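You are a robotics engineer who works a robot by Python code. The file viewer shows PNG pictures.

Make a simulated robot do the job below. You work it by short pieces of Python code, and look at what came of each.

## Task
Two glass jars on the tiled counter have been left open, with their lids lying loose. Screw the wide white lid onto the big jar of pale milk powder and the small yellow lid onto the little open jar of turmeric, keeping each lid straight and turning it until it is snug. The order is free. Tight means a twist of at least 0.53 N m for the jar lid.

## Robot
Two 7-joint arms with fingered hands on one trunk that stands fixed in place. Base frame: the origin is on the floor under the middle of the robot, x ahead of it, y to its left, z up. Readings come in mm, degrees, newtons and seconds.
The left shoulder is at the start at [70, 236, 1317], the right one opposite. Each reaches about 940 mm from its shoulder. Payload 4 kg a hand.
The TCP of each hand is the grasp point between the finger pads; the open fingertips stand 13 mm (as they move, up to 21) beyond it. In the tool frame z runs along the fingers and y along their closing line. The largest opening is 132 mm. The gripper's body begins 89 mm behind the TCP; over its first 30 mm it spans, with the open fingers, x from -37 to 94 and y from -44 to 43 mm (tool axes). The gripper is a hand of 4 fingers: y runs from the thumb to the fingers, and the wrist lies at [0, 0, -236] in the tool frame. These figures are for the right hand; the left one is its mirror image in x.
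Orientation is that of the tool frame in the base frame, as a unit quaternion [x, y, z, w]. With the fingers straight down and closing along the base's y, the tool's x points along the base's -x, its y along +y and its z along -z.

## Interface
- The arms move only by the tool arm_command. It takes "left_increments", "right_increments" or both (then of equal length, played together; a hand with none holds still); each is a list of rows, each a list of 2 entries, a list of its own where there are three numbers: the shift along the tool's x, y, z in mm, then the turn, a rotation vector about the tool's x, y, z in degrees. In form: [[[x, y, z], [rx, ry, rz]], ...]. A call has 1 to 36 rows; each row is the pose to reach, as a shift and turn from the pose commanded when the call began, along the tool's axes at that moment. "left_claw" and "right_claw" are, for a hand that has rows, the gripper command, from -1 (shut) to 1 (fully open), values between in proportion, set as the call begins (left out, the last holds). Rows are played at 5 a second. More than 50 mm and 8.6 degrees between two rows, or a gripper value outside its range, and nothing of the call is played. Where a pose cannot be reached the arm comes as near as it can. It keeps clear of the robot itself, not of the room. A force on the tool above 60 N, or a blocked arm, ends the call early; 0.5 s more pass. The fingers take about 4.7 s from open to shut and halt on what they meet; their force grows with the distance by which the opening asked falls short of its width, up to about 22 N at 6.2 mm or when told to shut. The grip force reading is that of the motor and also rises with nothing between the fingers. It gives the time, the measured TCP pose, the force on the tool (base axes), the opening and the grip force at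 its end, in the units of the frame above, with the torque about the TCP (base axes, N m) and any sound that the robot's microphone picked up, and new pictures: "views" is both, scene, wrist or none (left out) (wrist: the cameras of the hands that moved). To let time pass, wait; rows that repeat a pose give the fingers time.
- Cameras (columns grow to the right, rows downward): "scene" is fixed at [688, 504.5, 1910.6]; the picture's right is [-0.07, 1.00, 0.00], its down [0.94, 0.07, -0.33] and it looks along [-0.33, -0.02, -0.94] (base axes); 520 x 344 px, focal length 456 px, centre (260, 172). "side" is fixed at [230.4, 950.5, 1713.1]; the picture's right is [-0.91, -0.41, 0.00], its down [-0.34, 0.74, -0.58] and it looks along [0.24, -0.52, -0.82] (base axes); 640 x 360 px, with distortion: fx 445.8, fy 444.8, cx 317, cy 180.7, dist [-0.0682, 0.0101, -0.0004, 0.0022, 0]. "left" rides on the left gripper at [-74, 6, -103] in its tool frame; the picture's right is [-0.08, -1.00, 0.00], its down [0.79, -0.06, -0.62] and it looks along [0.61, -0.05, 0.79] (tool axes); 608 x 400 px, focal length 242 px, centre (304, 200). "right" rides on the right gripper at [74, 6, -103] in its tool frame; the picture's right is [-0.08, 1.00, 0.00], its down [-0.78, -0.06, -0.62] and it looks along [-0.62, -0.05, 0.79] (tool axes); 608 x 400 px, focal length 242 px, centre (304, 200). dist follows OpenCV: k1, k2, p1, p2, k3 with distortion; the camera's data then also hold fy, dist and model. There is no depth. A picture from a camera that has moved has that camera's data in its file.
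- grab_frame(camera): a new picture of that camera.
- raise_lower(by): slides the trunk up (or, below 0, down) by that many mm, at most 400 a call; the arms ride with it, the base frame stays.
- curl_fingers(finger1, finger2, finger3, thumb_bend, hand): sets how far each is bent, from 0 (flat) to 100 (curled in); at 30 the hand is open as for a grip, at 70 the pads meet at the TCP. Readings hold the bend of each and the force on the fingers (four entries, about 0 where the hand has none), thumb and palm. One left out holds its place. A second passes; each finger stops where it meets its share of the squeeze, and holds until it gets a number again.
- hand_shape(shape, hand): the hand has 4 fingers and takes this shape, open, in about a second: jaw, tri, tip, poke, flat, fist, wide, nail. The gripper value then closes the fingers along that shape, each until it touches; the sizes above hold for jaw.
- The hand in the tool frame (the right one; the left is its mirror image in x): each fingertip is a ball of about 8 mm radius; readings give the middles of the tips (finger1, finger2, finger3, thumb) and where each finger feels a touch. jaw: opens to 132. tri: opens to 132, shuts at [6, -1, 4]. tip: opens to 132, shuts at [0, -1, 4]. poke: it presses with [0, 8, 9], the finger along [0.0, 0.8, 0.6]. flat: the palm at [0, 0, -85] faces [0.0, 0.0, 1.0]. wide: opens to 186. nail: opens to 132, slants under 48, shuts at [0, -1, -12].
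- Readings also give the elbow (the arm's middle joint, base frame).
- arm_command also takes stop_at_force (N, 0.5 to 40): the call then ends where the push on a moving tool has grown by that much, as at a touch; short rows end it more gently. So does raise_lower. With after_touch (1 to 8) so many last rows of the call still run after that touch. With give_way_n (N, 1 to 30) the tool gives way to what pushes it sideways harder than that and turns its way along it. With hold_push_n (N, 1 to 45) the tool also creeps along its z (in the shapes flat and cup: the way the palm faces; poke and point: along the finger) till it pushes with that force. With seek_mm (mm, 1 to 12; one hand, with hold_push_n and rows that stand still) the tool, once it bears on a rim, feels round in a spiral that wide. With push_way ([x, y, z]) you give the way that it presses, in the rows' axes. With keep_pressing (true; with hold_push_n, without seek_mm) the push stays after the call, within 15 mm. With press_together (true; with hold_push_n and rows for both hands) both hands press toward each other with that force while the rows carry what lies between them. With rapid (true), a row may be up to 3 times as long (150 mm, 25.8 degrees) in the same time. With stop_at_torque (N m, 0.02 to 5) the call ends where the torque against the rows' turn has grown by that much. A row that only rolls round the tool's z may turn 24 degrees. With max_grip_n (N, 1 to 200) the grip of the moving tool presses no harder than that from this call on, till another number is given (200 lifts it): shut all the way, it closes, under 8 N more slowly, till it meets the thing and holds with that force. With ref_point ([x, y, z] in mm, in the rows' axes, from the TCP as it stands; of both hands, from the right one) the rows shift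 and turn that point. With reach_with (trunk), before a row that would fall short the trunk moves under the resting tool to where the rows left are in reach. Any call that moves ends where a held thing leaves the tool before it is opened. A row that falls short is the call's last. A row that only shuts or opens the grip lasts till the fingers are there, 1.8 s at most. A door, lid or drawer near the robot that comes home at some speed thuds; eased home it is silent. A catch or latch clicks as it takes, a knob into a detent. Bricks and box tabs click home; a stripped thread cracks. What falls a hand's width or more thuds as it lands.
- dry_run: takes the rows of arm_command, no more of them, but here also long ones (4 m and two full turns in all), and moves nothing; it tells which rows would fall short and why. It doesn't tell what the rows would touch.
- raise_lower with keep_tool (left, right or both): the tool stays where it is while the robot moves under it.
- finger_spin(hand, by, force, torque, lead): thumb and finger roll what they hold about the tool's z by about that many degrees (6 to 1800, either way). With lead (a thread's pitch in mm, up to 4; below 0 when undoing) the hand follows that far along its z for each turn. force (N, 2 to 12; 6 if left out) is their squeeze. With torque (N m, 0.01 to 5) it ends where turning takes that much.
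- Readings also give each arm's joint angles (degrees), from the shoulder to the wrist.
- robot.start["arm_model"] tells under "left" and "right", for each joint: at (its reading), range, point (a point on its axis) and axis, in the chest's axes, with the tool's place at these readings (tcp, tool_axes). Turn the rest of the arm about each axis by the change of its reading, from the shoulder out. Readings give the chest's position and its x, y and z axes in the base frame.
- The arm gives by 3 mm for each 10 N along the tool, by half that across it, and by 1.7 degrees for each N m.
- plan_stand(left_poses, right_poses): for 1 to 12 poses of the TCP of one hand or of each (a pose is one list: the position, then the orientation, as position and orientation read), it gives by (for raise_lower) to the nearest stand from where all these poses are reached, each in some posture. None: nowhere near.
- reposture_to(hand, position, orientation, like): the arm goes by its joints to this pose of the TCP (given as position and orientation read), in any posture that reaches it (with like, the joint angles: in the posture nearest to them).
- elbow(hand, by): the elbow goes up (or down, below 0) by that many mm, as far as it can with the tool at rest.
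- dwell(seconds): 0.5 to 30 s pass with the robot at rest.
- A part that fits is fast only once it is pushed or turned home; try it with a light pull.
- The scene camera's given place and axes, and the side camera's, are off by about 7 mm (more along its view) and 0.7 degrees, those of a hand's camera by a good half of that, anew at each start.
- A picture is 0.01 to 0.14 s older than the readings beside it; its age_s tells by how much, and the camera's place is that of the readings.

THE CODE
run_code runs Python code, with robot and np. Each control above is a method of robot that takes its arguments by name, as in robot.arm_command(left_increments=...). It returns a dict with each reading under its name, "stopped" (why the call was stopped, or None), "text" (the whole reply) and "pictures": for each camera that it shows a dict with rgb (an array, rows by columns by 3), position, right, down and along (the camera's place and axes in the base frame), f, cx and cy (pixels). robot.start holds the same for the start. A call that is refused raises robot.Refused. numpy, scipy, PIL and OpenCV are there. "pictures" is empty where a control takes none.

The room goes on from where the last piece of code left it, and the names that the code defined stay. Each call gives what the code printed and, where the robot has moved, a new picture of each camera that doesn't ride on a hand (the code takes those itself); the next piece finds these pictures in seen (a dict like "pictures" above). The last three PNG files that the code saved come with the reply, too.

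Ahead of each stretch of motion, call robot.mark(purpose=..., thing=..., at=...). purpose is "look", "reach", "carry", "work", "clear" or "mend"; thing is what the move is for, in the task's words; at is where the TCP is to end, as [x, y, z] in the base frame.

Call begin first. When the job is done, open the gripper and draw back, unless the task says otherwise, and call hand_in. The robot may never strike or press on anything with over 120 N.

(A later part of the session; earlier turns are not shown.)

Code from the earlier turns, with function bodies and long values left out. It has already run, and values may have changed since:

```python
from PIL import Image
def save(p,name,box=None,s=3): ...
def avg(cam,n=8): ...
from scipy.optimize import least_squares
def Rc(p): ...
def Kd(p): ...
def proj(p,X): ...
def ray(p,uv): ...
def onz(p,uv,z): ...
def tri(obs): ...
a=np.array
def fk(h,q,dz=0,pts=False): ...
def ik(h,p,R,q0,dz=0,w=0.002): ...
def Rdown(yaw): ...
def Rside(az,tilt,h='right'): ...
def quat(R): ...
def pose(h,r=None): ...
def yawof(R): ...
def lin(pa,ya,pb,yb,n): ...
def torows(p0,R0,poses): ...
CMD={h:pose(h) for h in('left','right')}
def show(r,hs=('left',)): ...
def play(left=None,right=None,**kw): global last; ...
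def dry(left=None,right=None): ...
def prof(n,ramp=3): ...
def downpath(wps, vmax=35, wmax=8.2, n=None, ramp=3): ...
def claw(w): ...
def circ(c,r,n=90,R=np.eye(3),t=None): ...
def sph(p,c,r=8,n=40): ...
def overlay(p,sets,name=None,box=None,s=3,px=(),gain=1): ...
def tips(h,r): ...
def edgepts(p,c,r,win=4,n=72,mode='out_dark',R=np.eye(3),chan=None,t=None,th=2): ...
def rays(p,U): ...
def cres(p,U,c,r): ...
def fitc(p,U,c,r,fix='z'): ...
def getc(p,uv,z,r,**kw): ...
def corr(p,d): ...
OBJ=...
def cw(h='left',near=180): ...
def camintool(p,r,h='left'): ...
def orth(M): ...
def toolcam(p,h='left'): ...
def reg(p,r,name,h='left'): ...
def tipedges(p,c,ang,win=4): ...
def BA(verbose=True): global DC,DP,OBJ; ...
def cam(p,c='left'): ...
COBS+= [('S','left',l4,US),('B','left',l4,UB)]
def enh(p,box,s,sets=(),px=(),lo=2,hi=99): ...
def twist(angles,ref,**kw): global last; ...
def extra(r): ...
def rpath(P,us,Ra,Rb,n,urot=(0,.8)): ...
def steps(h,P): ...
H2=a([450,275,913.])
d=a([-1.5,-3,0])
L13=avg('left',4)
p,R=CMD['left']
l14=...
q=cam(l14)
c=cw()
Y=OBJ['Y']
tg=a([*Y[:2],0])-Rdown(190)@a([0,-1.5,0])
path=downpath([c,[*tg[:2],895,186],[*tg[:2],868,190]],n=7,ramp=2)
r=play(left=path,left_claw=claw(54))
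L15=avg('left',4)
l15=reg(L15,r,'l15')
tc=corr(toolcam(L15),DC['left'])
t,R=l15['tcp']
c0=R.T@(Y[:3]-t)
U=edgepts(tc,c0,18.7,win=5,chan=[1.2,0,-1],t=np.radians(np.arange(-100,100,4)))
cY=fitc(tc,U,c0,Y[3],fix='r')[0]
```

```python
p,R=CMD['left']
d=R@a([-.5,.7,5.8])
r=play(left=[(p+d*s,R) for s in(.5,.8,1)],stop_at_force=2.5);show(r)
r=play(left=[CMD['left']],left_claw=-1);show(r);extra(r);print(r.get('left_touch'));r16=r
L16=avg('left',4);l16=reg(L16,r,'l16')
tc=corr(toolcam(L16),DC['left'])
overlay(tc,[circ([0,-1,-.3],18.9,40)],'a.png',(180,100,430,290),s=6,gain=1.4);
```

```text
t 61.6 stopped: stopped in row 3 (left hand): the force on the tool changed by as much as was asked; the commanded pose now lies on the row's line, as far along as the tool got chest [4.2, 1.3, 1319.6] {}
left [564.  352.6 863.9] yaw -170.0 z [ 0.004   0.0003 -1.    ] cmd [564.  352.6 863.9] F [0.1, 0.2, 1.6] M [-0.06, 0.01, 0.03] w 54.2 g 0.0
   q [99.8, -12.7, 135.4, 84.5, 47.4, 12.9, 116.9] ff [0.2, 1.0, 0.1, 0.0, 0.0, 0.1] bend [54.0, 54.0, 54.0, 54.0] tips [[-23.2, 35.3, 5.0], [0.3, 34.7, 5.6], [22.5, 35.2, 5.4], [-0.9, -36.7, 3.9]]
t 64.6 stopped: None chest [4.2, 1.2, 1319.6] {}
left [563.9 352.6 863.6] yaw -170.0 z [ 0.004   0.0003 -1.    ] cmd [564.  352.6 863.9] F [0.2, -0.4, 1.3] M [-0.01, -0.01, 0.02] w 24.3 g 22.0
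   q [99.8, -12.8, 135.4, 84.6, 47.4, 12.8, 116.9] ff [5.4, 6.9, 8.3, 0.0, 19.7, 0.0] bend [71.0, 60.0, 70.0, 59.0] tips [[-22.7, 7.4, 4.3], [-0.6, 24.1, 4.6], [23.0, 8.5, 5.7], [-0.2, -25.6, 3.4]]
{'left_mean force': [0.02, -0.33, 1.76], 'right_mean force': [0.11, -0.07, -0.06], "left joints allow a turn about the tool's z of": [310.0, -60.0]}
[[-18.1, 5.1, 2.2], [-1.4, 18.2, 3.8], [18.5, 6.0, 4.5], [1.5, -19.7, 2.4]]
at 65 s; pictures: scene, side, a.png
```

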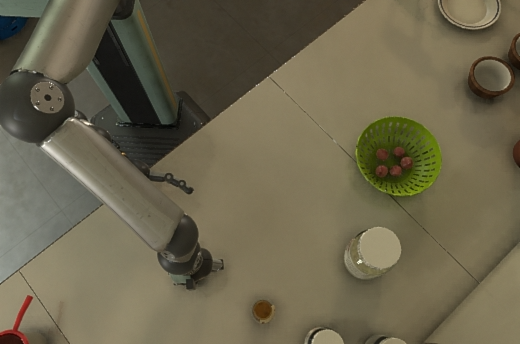

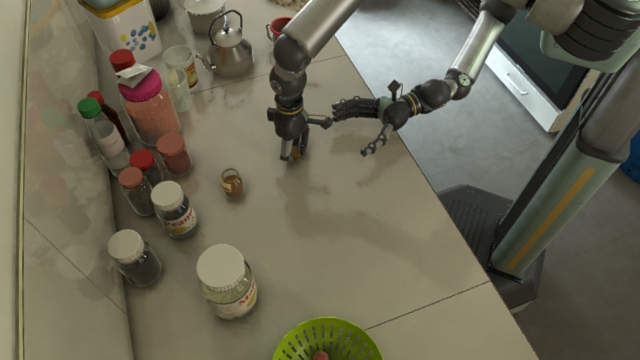

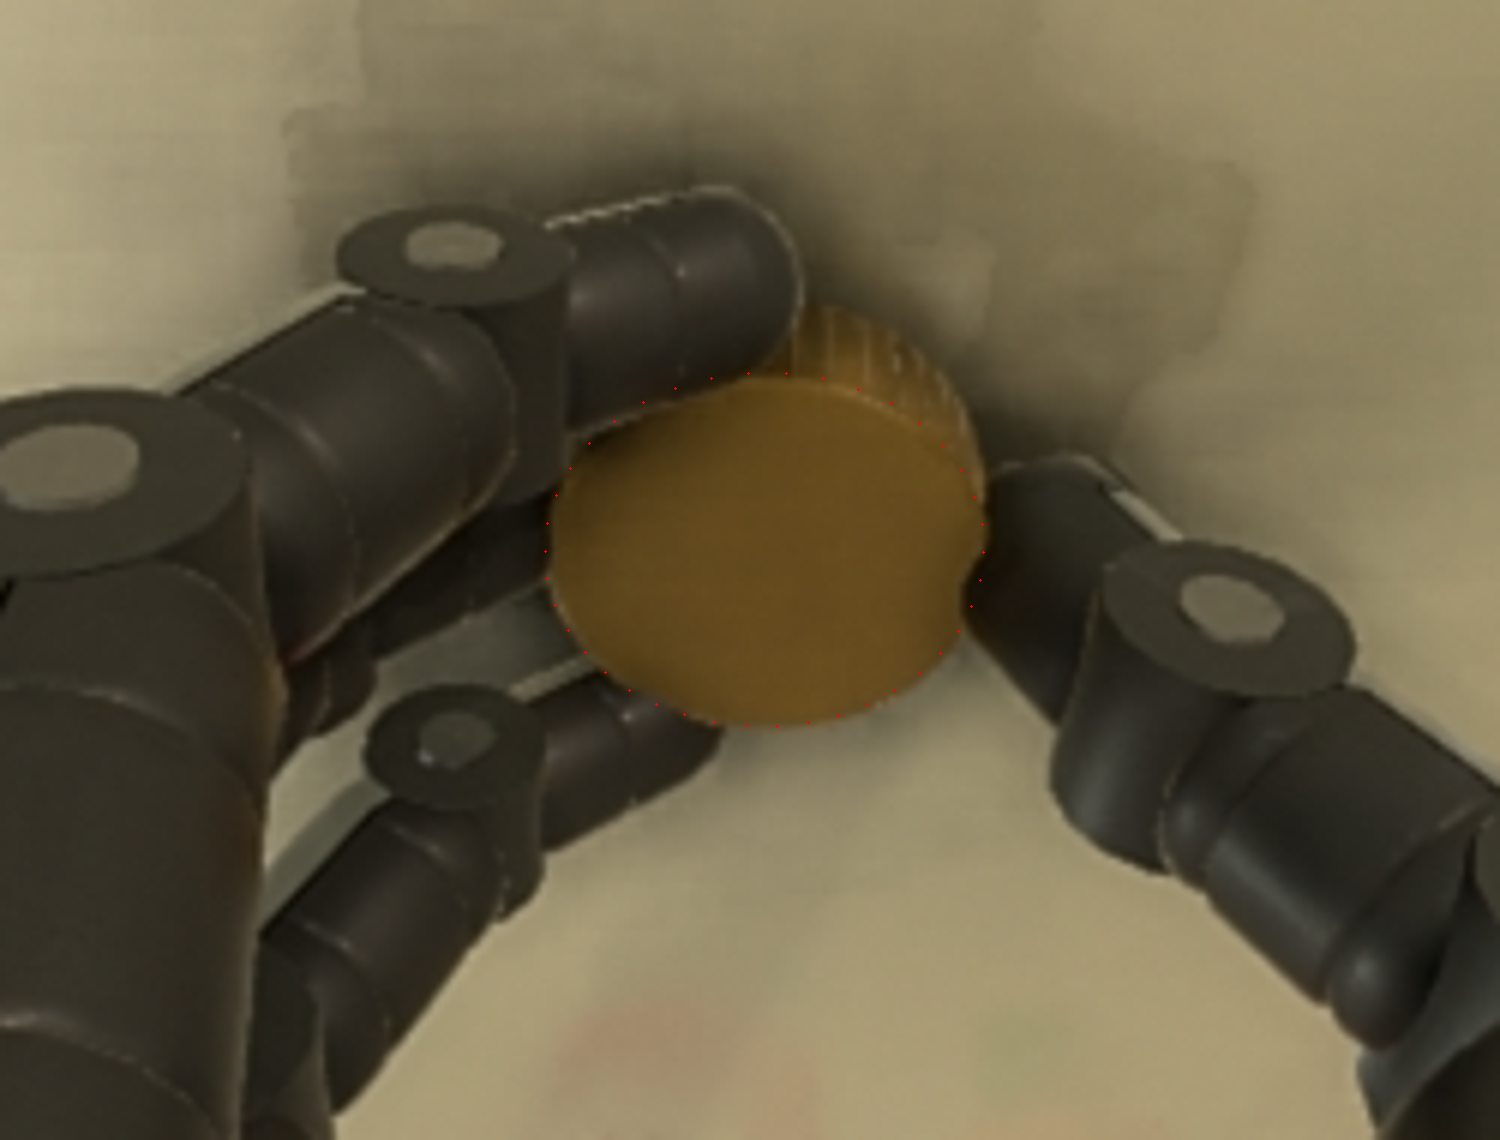

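```python
tY=np.radians(np.r_[np.arange(-60,-10,3),np.arange(0,95,3),np.arange(180,250,3)])
def lidY(L):
    tc=corr(toolcam(L),DC['left'])
    U=edgepts(tc,[.2,-1,-.4],18.9,win=2.5,chan=[1.2,0,-1],t=np.radians(np.arange(-60,100,3)))
    U2=edgepts(tc,[.2,-1,-.4],18.9,win=2.5,chan=[1.2,0,-1],t=np.radians(np.arange(258,272,2)))
    U=np.vstack([U]+([U2] if len(U2) else []))
    return fitc(tc,U,a([.2,-1,-.4]),18.9,fix='r')[0]
print(lidY(L16))
LY=a([.15,-1.05,0]);S=OBJ['S']
CMD['left']=l16['tcp'];c=cw()
tg=a([*S[:2],962])-Rdown(243)@LY
path=downpath([c,[c[0]+1,c[1]+2,890,194],[595,410,958,218],[*tg,243]],vmax=22)
t=dry(left=path);print(len(path),t)
robot.mark(purpose='carry',thing='small yellow lid to the little jar of turmeric',at=[644,505,932])
r=play(left=path);show(r);r17=r
L17=avg('left',4);l17=reg(L17,r,'l17');SD17=avg('side',4);R17=avg('right',4)
print(lidY(L17))
t,R=l17['tcp'];c0=R.T@(S[:3]-t);print('ring pred',c0,R[:,2])
tc=corr(toolcam(L17),DC['left'])
overlay(tc,[circ(c0,S[3],40)],'a.png',(200,60,410,250),s=6,gain=1.4);save(R17,'b.png',s=2)
```

```text
[ 0.75743263 -1.20976467  0.27959905]
12 every row is in reach
left fingertips at the last pose, as now bent (base frame): [[641.0, 481.0, 959.0], [667.0, 494.0, 958.0], [664.0, 521.0, 958.0], [622.0, 516.0, 960.0]]
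t 68.0 stopped: None chest [4.3, 1.4, 1319.1] {}
left [645.3 505.5 962.8] yaw -116.9 z [ 0.0045  0.0004 -1.    ] cmd [644.7 504.2 962. ] F [0.1, 0.6, -0.6] M [-0.01, -0.03, -0.02] w 24.0 g 22.2
   q [104.2, 15.1, 143.0, 52.4, 46.6, 42.8, 164.7] ff [5.1, 6.8, 7.8, 0.0, 19.4, 0.0] bend [70.0, 60.0, 70.0, 59.0] tips [[-22.5, 7.1, 4.4], [-0.6, 24.1, 4.6], [23.0, 8.5, 5.7], [-0.2, -25.6, 3.4]]
[ 2.83436472 -1.19512211  2.97258748]
ring pred [-0.52370718 -2.18782929 50.38576267] [ 0.0034575   0.00008244 -0.99999402]
at 68 s; pictures: scene, side, a.png, b.png
```

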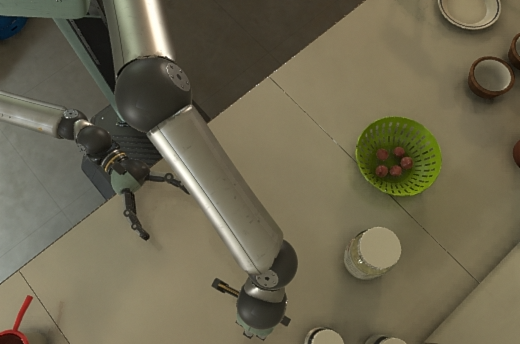

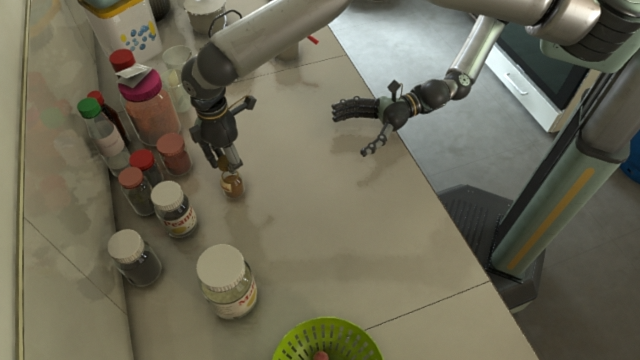

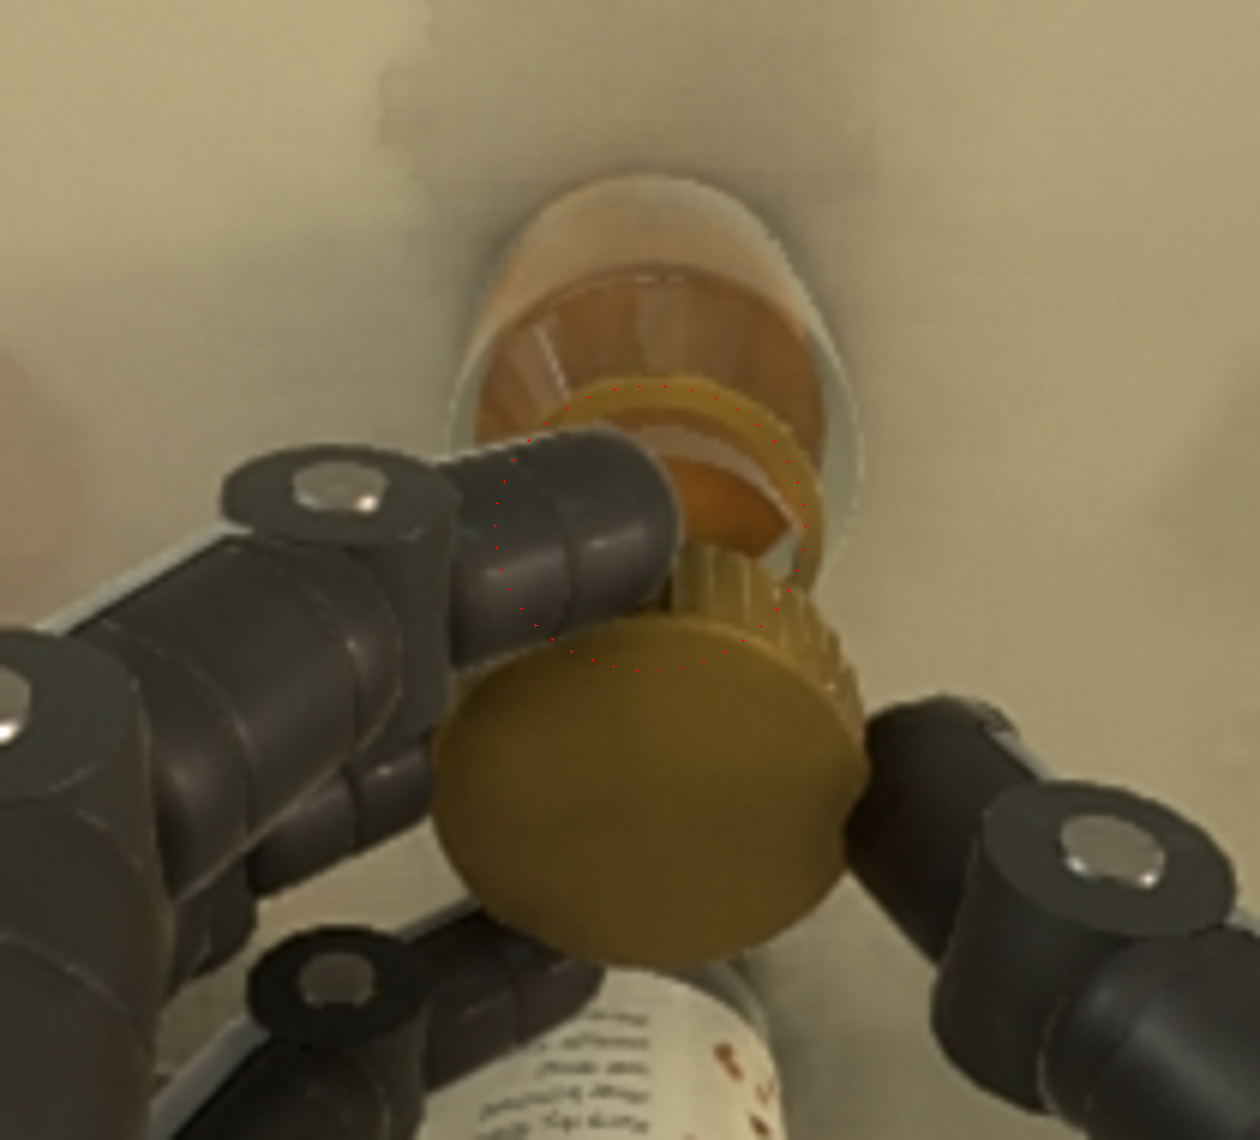

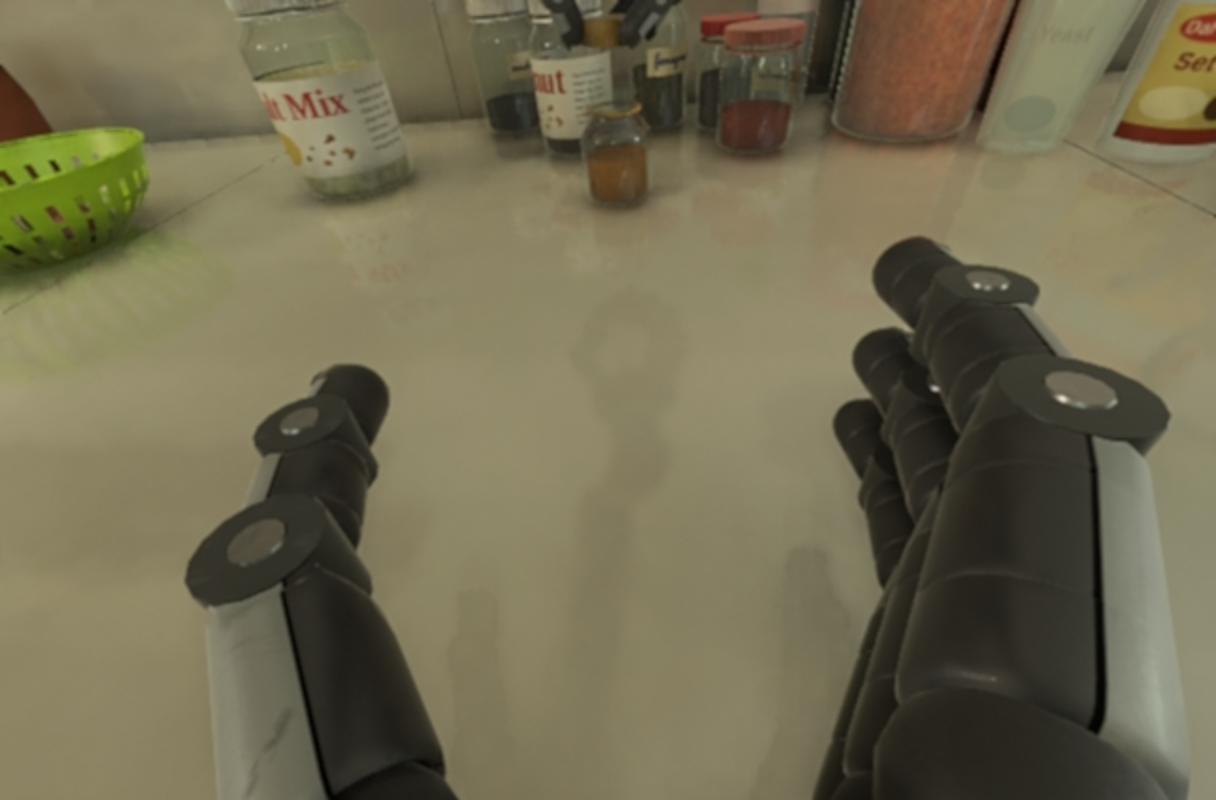

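```python
tc=corr(toolcam(L17),DC['left'])
ch=[-.6,1.6,-1]
Uo=edgepts(tc,c0,19,win=2.5,chan=ch,t=np.radians(np.arange(150,300,3)))
Ui=edgepts(tc,c0,16.2,win=2.5,chan=ch,mode='out_light',t=np.radians(np.arange(170,295,3)))
print(fitc(tc,Uo,c0,19)[:2],fitc(tc,Ui,c0,16.2)[:2])
s=least_squares(lambda x:np.r_[cres(tc,Uo,[x[0],x[1],c0[2]+.7],17.6+x[2]),cres(tc,Ui,[x[0],x[1],c0[2]-.7],17.6-x[2])],[*c0[:2],1.4],loss='cauchy',f_scale=.4);print(s.x)
ims=[overlay(corr(toolcam(L),DC['left']),[circ([.15,-1.1,-.4],18.9,40),circ([.15,-1.1,12.6],18.9,40)],None,(260,110,360,235),s=8,gain=1.7,px=[Uo,Ui] if L is L17 else []) for L in(L16,L17)]
Image.fromarray(np.hstack(ims)).save('a.png')
```

```text
(array([-0.64002173, -2.80342183, 50.38576267]), np.float64(18.909536286282545)) (array([ 0.63764221, -2.02138758, 50.38576267]), np.float64(16.549346914595017))
[-0.11689842 -2.66012328  1.59862929]
at 68 s; pictures: a.png
```

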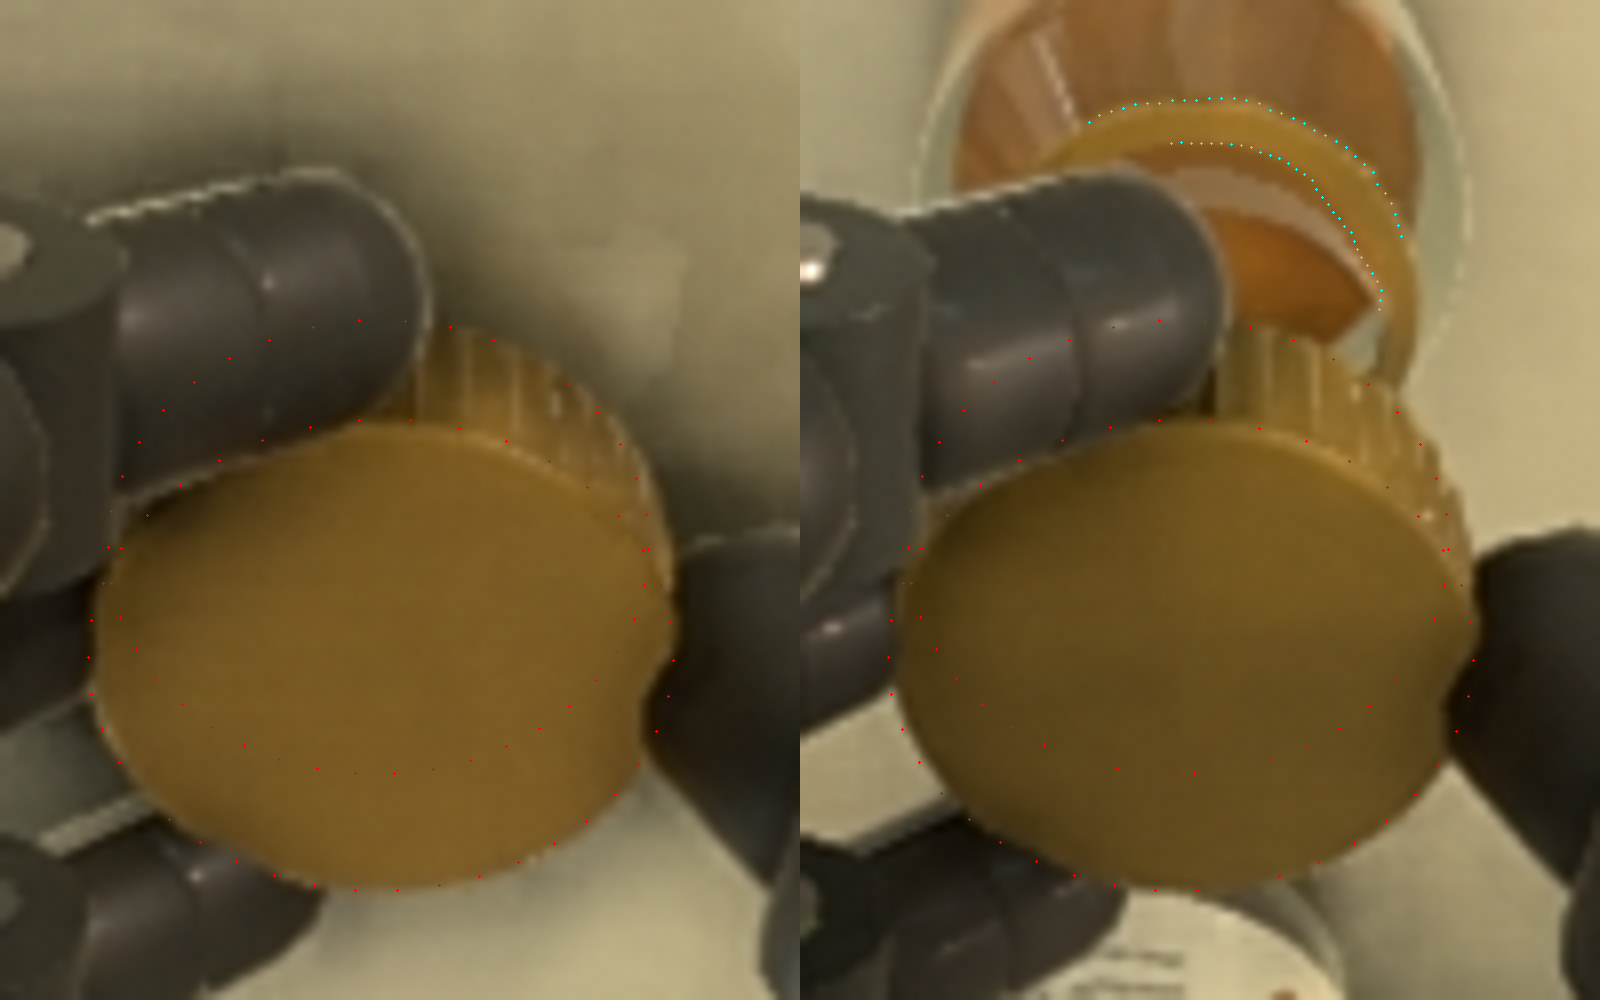

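```python
LY=a([.2,-1.3,0])
p,R=CMD['left']
path=[(p+R@a([-.5*min(1,z/10),-1.3*min(1,z/10),z]),R) for z in(5,10,15,19,22,24.5,27,29,31,32.5,34,35.5,37,38.5)]
r=play(left=path,stop_at_force=3);show(r);extra(r);r18=r
L18=avg('left',4);l18=reg(L18,r,'l18');SD18=avg('side',4);R18=avg('right',4)
t,R=l18['tcp'];c0=R.T@(S[:3]-t);print('ring pred',c0,R[:,2])
overlay(corr(toolcam(L18),DC['left']),[circ([LY[0],LY[1],c0[2]],19,40)],'a.png',(200,60,410,250),s=5,gain=1.5);overlay(R18,[],'b.png',(260,10,360,120),s=8,gain=1.5);
```

```text
t 71.0 stopped: stopped in row 12 (left hand): the force on the tool changed by as much as was asked; the commanded pose now lies on the row's line, as far along as the tool got chest [3.9, 1.1, 1319.1] {}
left [643.6 507.8 931.9] yaw -116.9 z [ 0.0045  0.0004 -1.    ] cmd [643.6 507.8 931.9] F [0.1, 0.7, 1.8] M [0.02, -0.06, 0.0] w 24.1 g 22.6
   q [100.7, 15.8, 144.3, 50.7, 45.0, 41.1, 164.1] ff [5.5, 8.2, 7.7, 0.0, 20.6, 0.0] bend [71.0, 61.0, 70.0, 59.0] tips [[-22.4, 6.5, 4.4], [0.2, 22.9, 3.5], [22.3, 8.5, 5.1], [0.0, -27.9, 4.1]]
{"left joints allow a turn about the tool's z of": [360.0, -10.0], 'stopped in row 12 (left hand)': "the force on the tool changed by as much as was asked; the commanded pose now lies on the row's line, as far along as the tool got"}
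ring pred [-0.87762092  0.94008131 19.23118603] [ 0.00344895 -0.00011086 -0.99999405]
at 71 s; pictures: scene, side, a.png, b.png
```

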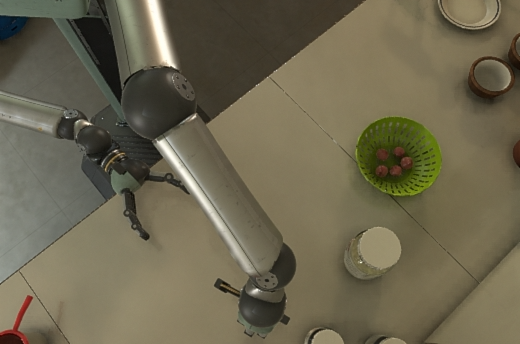

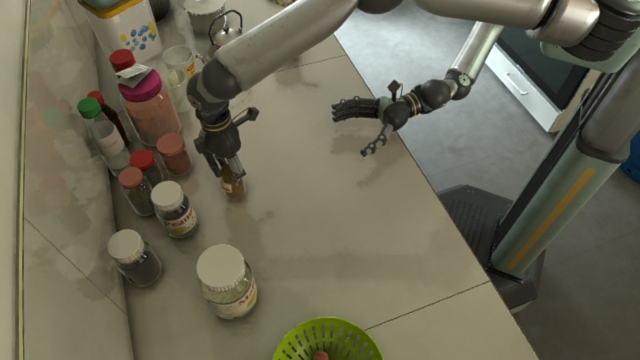

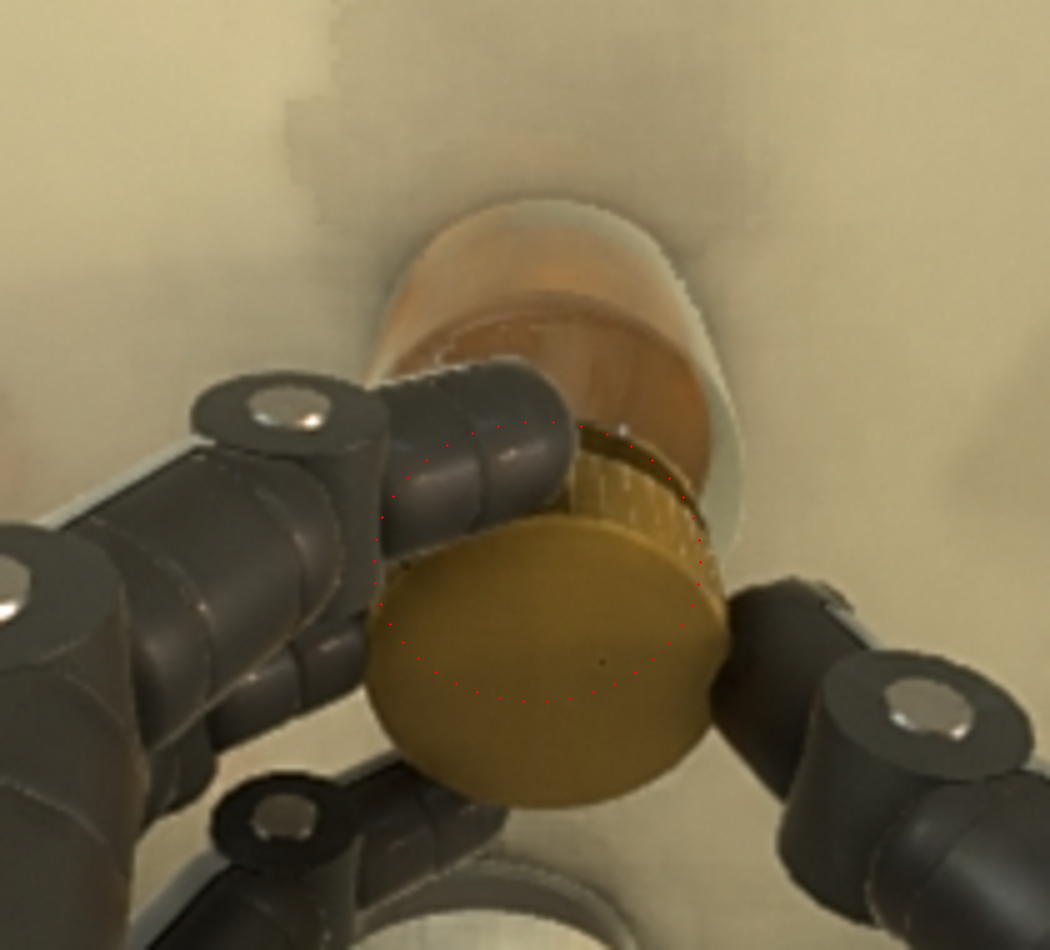

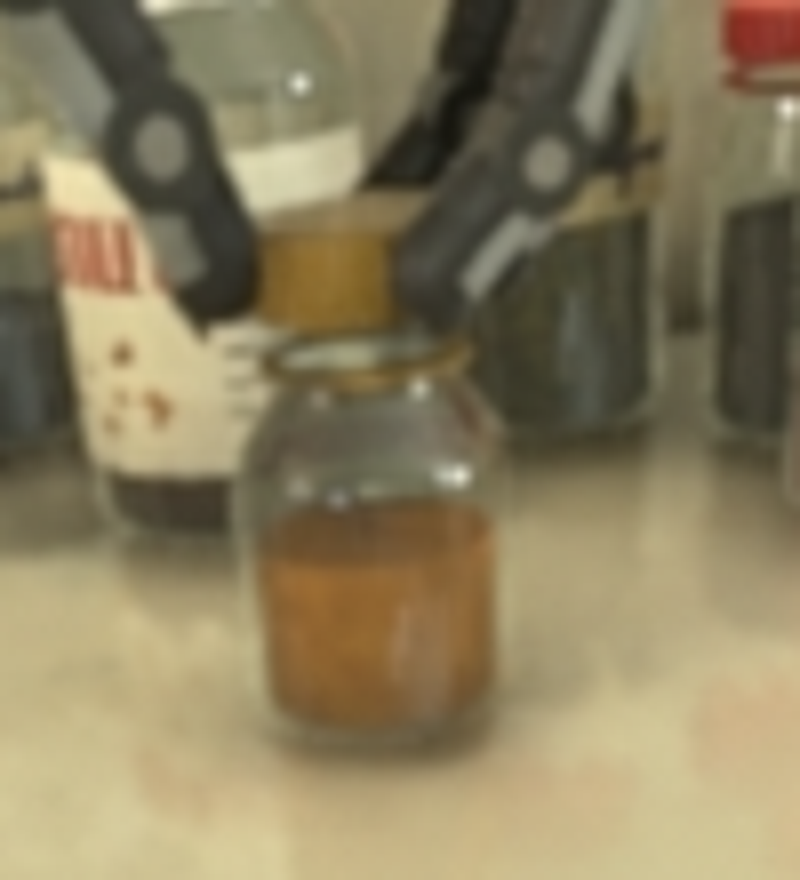

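```python
robot.mark(purpose='work',thing='small yellow lid: screw it onto the turmeric jar',at=[644,506,928])
r=twist(np.cumsum([4]+[8.5]*14),LY,hold_push_n=9,stop_at_torque=0.25);show(r);extra(r);r19=r
L19=avg('left',4);SD19=avg('side',4);R19=avg('right',6)
overlay(L19,[],'a.png',(200,60,410,250),s=4,gain=1.5)
Image.fromarray(np.hstack([overlay(R_,[],None,(270,20,350,110),s=8,gain=1.5) for R_ in(R18,R19)])).save('b.png')
Image.fromarray(np.hstack([overlay(R_,[],None,(195,130,275,210),s=8,gain=1.5) for R_ in(SD18,SD19)])).save('c.png')
```

```text
t 74.5 stopped: None chest [3.8, 1.4, 1319.4] {}
left [643.6 505.4 928.2] yaw 120.4 z [ 0.0059 -0.0057 -1.    ] cmd [643.6 505.4 928.2] F [0.2, -0.1, 7.2] M [-0.05, -0.02, 0.03] w 24.6 g 22.1
   q [88.4, 16.1, 116.9, 29.4, 74.8, 21.6, 71.5] ff [5.4, 8.5, 8.9, 0.1, 21.3, 0.0] bend [71.0, 61.0, 70.0, 59.0] tips [[-22.4, 6.5, 4.4], [0.2, 22.9, 3.5], [22.3, 8.5, 5.1], [0.0, -27.9, 4.1]]
{"left joints allow a turn about the tool's z of": [250.0, -130.0]}
at 74 s; pictures: scene, side, a.png, b.png, c.png
```

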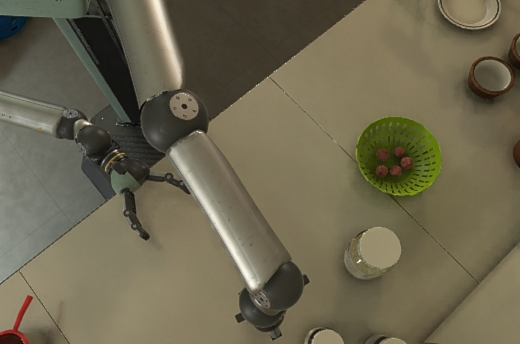

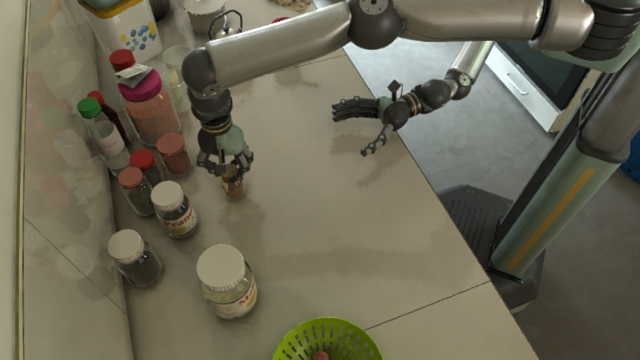

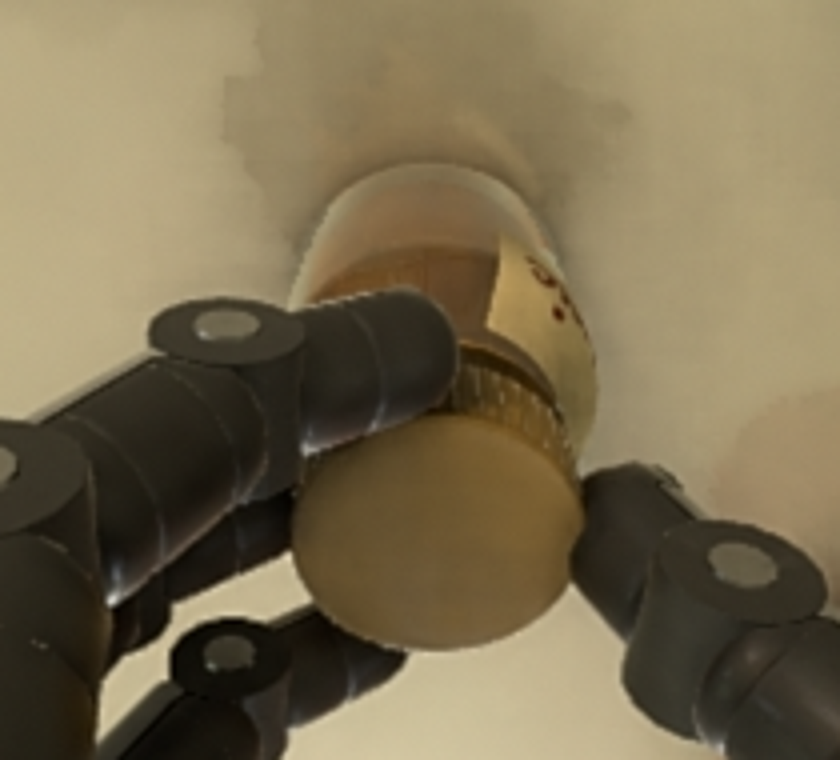

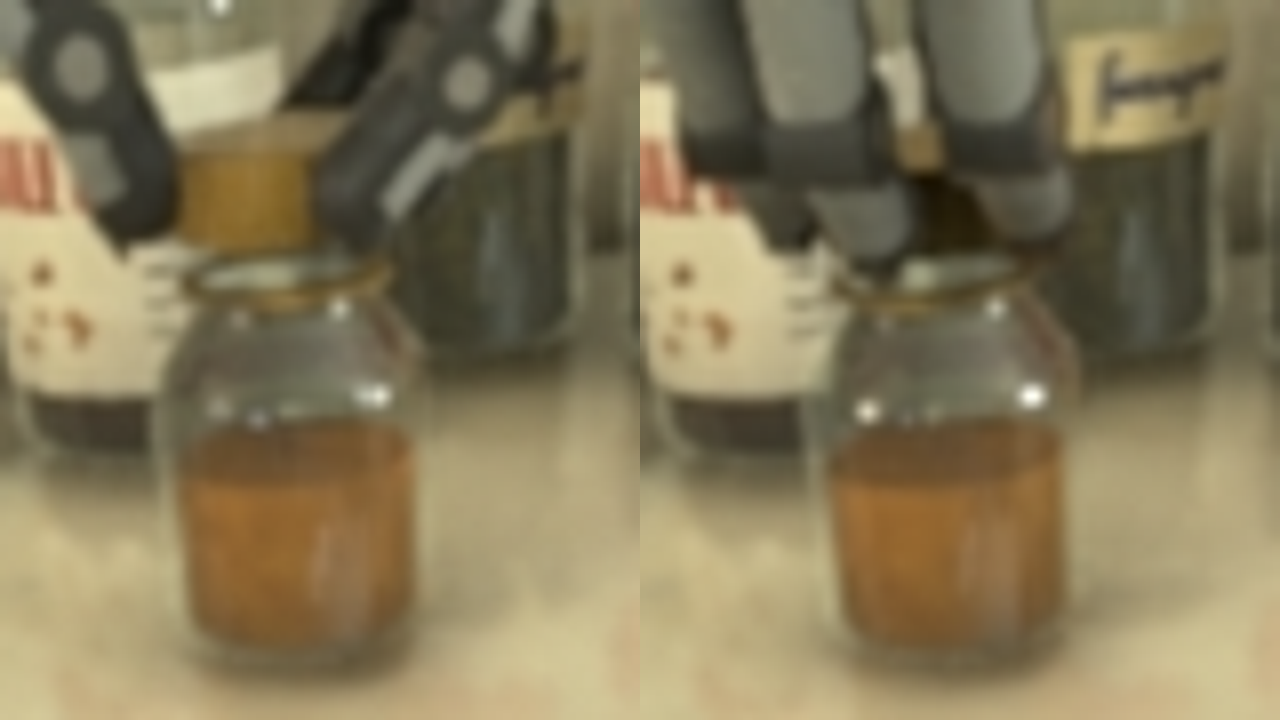

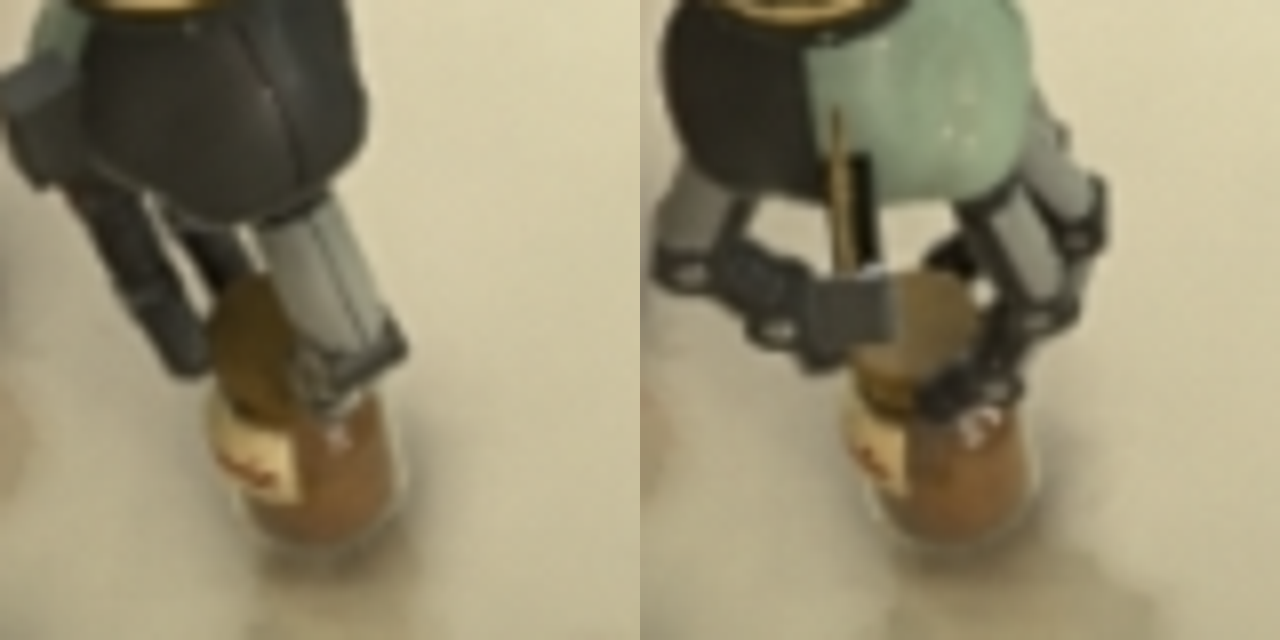

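```python
r=twist(np.cumsum([6]+[8.5]*15+[5]),LY,hold_push_n=9,stop_at_torque=0.2);show(r);extra(r);r20=r
L20=avg('left',4);l20=reg(L20,r,'l20');SD20=avg('side',4);R20=avg('right',6)
overlay(L20,[],'a.png',(200,60,410,250),s=4,gain=1.5)
Image.fromarray(np.hstack([overlay(R_,[],None,(270,20,350,110),s=8,gain=1.5) for R_ in(R18,R20)])).save('b.png')
Image.fromarray(np.hstack([overlay(R_,[],None,(195,130,275,210),s=8,gain=1.5) for R_ in(SD19,SD20)])).save('c.png')
```

```text
t 78.3 stopped: None chest [3.5, 1.1, 1319.4] {}
left [644.2 507.  927.8] yaw -18.3 z [ 0.002  -0.0003 -1.    ] cmd [644.2 507.  927.8] F [-2.3, 0.4, 8.1] M [0.05, 0.04, 0.01] w 23.8 g 22.1
   q [83.8, 24.1, 118.3, 9.8, 79.0, 24.1, -56.0] ff [6.1, 8.2, 9.6, 0.1, 20.5, 0.0] bend [71.0, 61.0, 70.0, 59.0] tips [[-23.0, 6.1, 5.4], [0.2, 22.9, 3.5], [22.3, 8.5, 5.1], [0.0, -27.9, 4.1]]
{"left joints allow a turn about the tool's z of": [110.0, -270.0]}
at 78 s; pictures: scene, side, a.png, b.png, c.png
```

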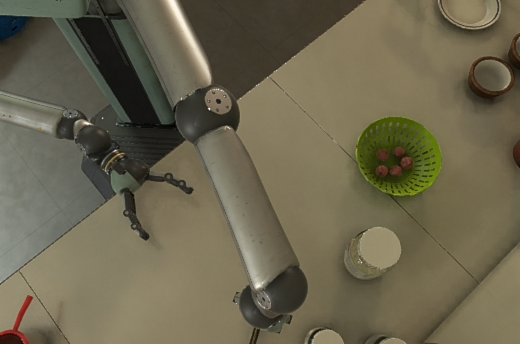

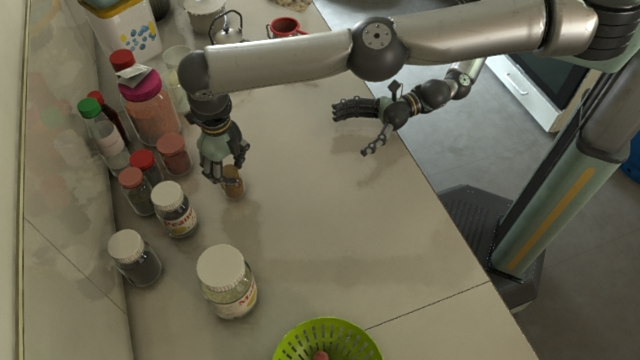

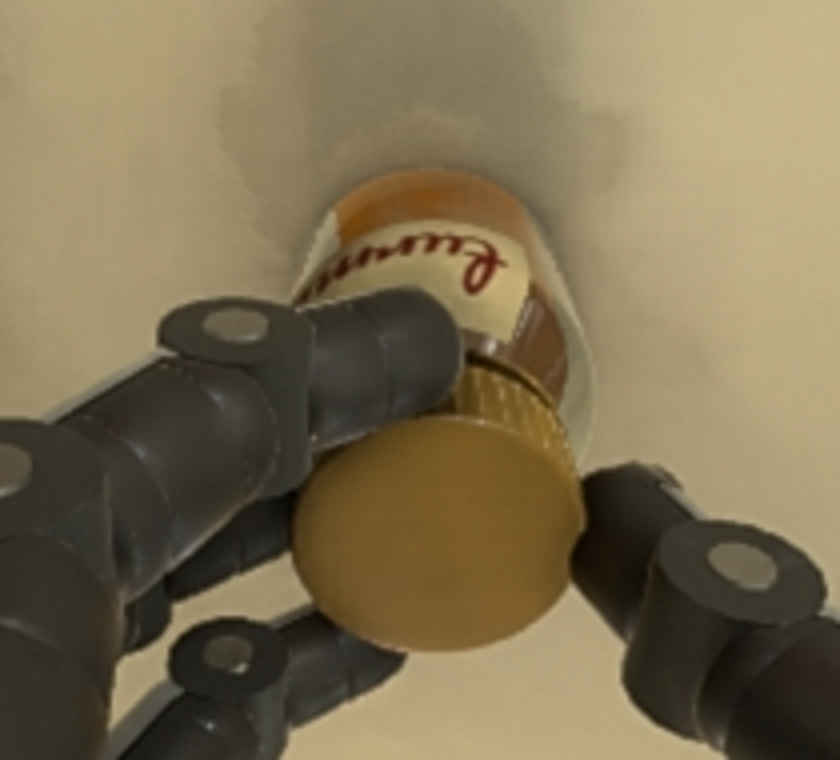

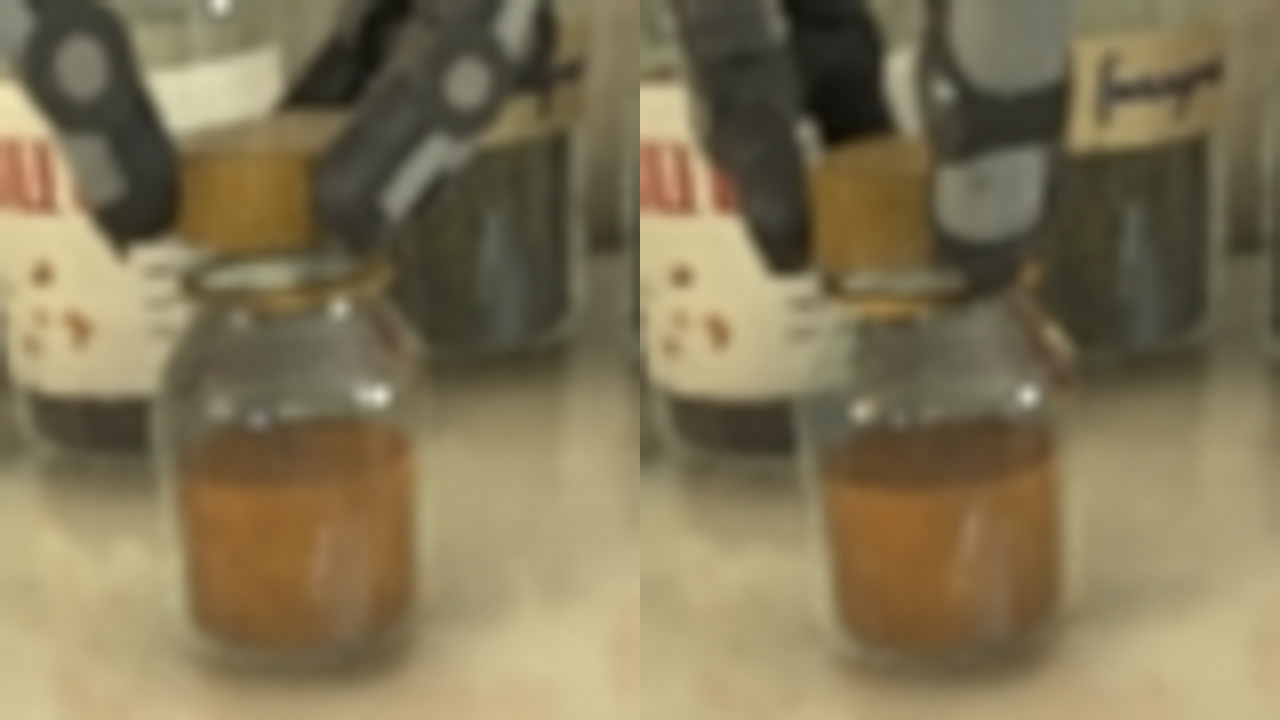

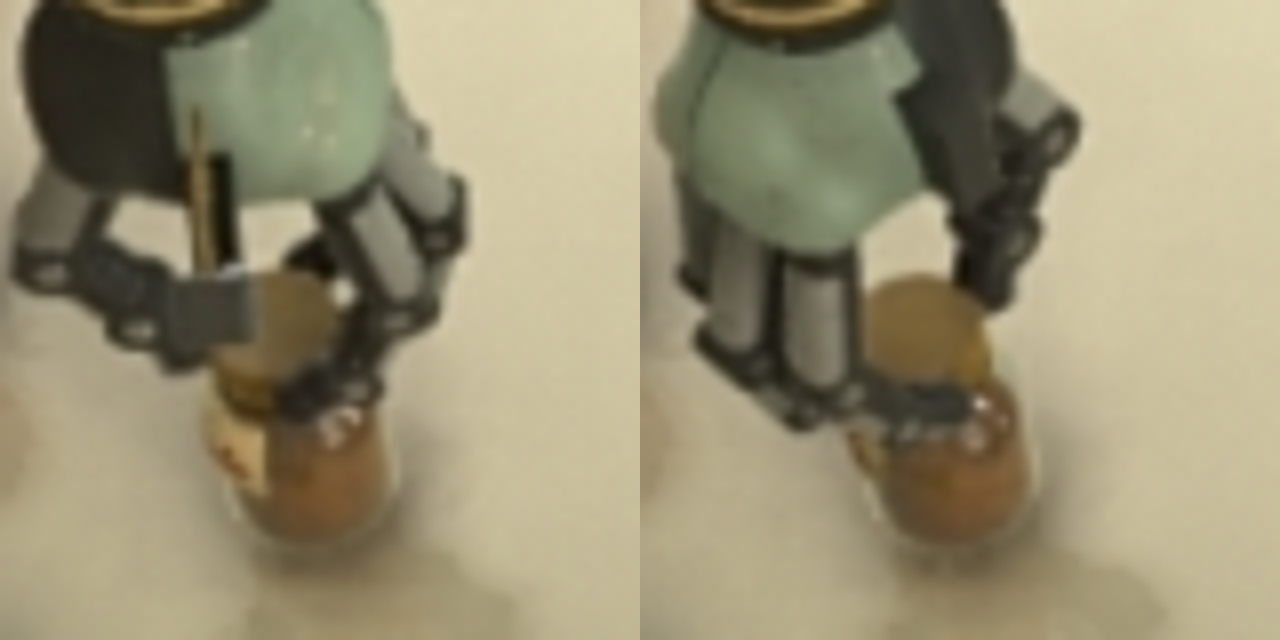

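```python
robot.mark(purpose='reach',thing='little jar of turmeric: ready the right hand to hold it',at=H2.tolist())
r=robot.hand_shape(shape='tip',hand='right');last=r;show(r,('right',))
CMD['left']=l20['tcp'];c=cw(near=0)
robot.mark(purpose='carry',thing='little jar of turmeric to the right hand, to be held',at=[449,278,965])
path=[(a(c[:3])+d,Rdown(c[3]+y)) for d,y in(([0,0,5],0),([-1,-1,12],1),([-3,-4,19],3),([-6,-7,24],6))]
print(dry(left=path))
r=play(left=path);show(r);extra(r);r21=r
L21=avg('left',2);l21=reg(L21,r,'l21');R21=avg('right',2)
overlay(L21,[],'a.png',(200,60,410,250),s=4,gain=1.5);save(R21,'b.png',s=2)
```

```text
t 79.2 stopped: None chest [3.4, 1.3, 1319.4] {}
right [444.7 273.7 913.9] yaw -129.7 z [ 0.6334  0.7691 -0.0854] cmd [450. 275. 913.] F [0.1, 0.0, -0.3] M [0.0, 0.01, 0.0] w 131.8 g 0.1
   q [24.4, 6.6, -89.6, 86.1, 33.1, -11.1, 116.1] ff [0.0, 0.1, 0.0, 0.1, 0.0, 0.0] bend [7.0, 30.0, 6.0, 29.0] tips [[22.9, 96.9, -7.1], [-0.2, 73.9, 4.8], [-23.3, 97.1, -7.4], [0.6, -76.1, 3.0]]
every row is in reach
left fingertips at the last pose, as now bent (base frame): [[661.0, 501.0, 943.0], [642.0, 522.0, 944.0], [617.0, 512.0, 943.0], [632.0, 473.0, 945.0]]
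t 81.5 stopped: None chest [4.2, 0.9, 1322.2] {}
left [636.1 499.1 947.5] yaw -12.3 z [ 0.  0. -1.] cmd [638.3 499.7 951.4] F [0.6, 0.8, -1.3] M [-0.03, -0.03, -0.04] w 23.5 g 21.8
   q [85.5, 10.9, 94.9, 31.8, 83.8, 1.0, -55.2] ff [6.5, 8.2, 8.4, 0.0, 19.7, 0.1] bend [71.0, 61.0, 70.0, 59.0] tips [[-23.0, 6.1, 5.4], [0.0, 24.7, 3.2], [22.3, 8.5, 5.1], [-0.1, -26.2, 2.0]]
{"left joints allow a turn about the tool's z of": [110.0, -270.0]}
at 81 s; pictures: scene, side, a.png, b.png
```

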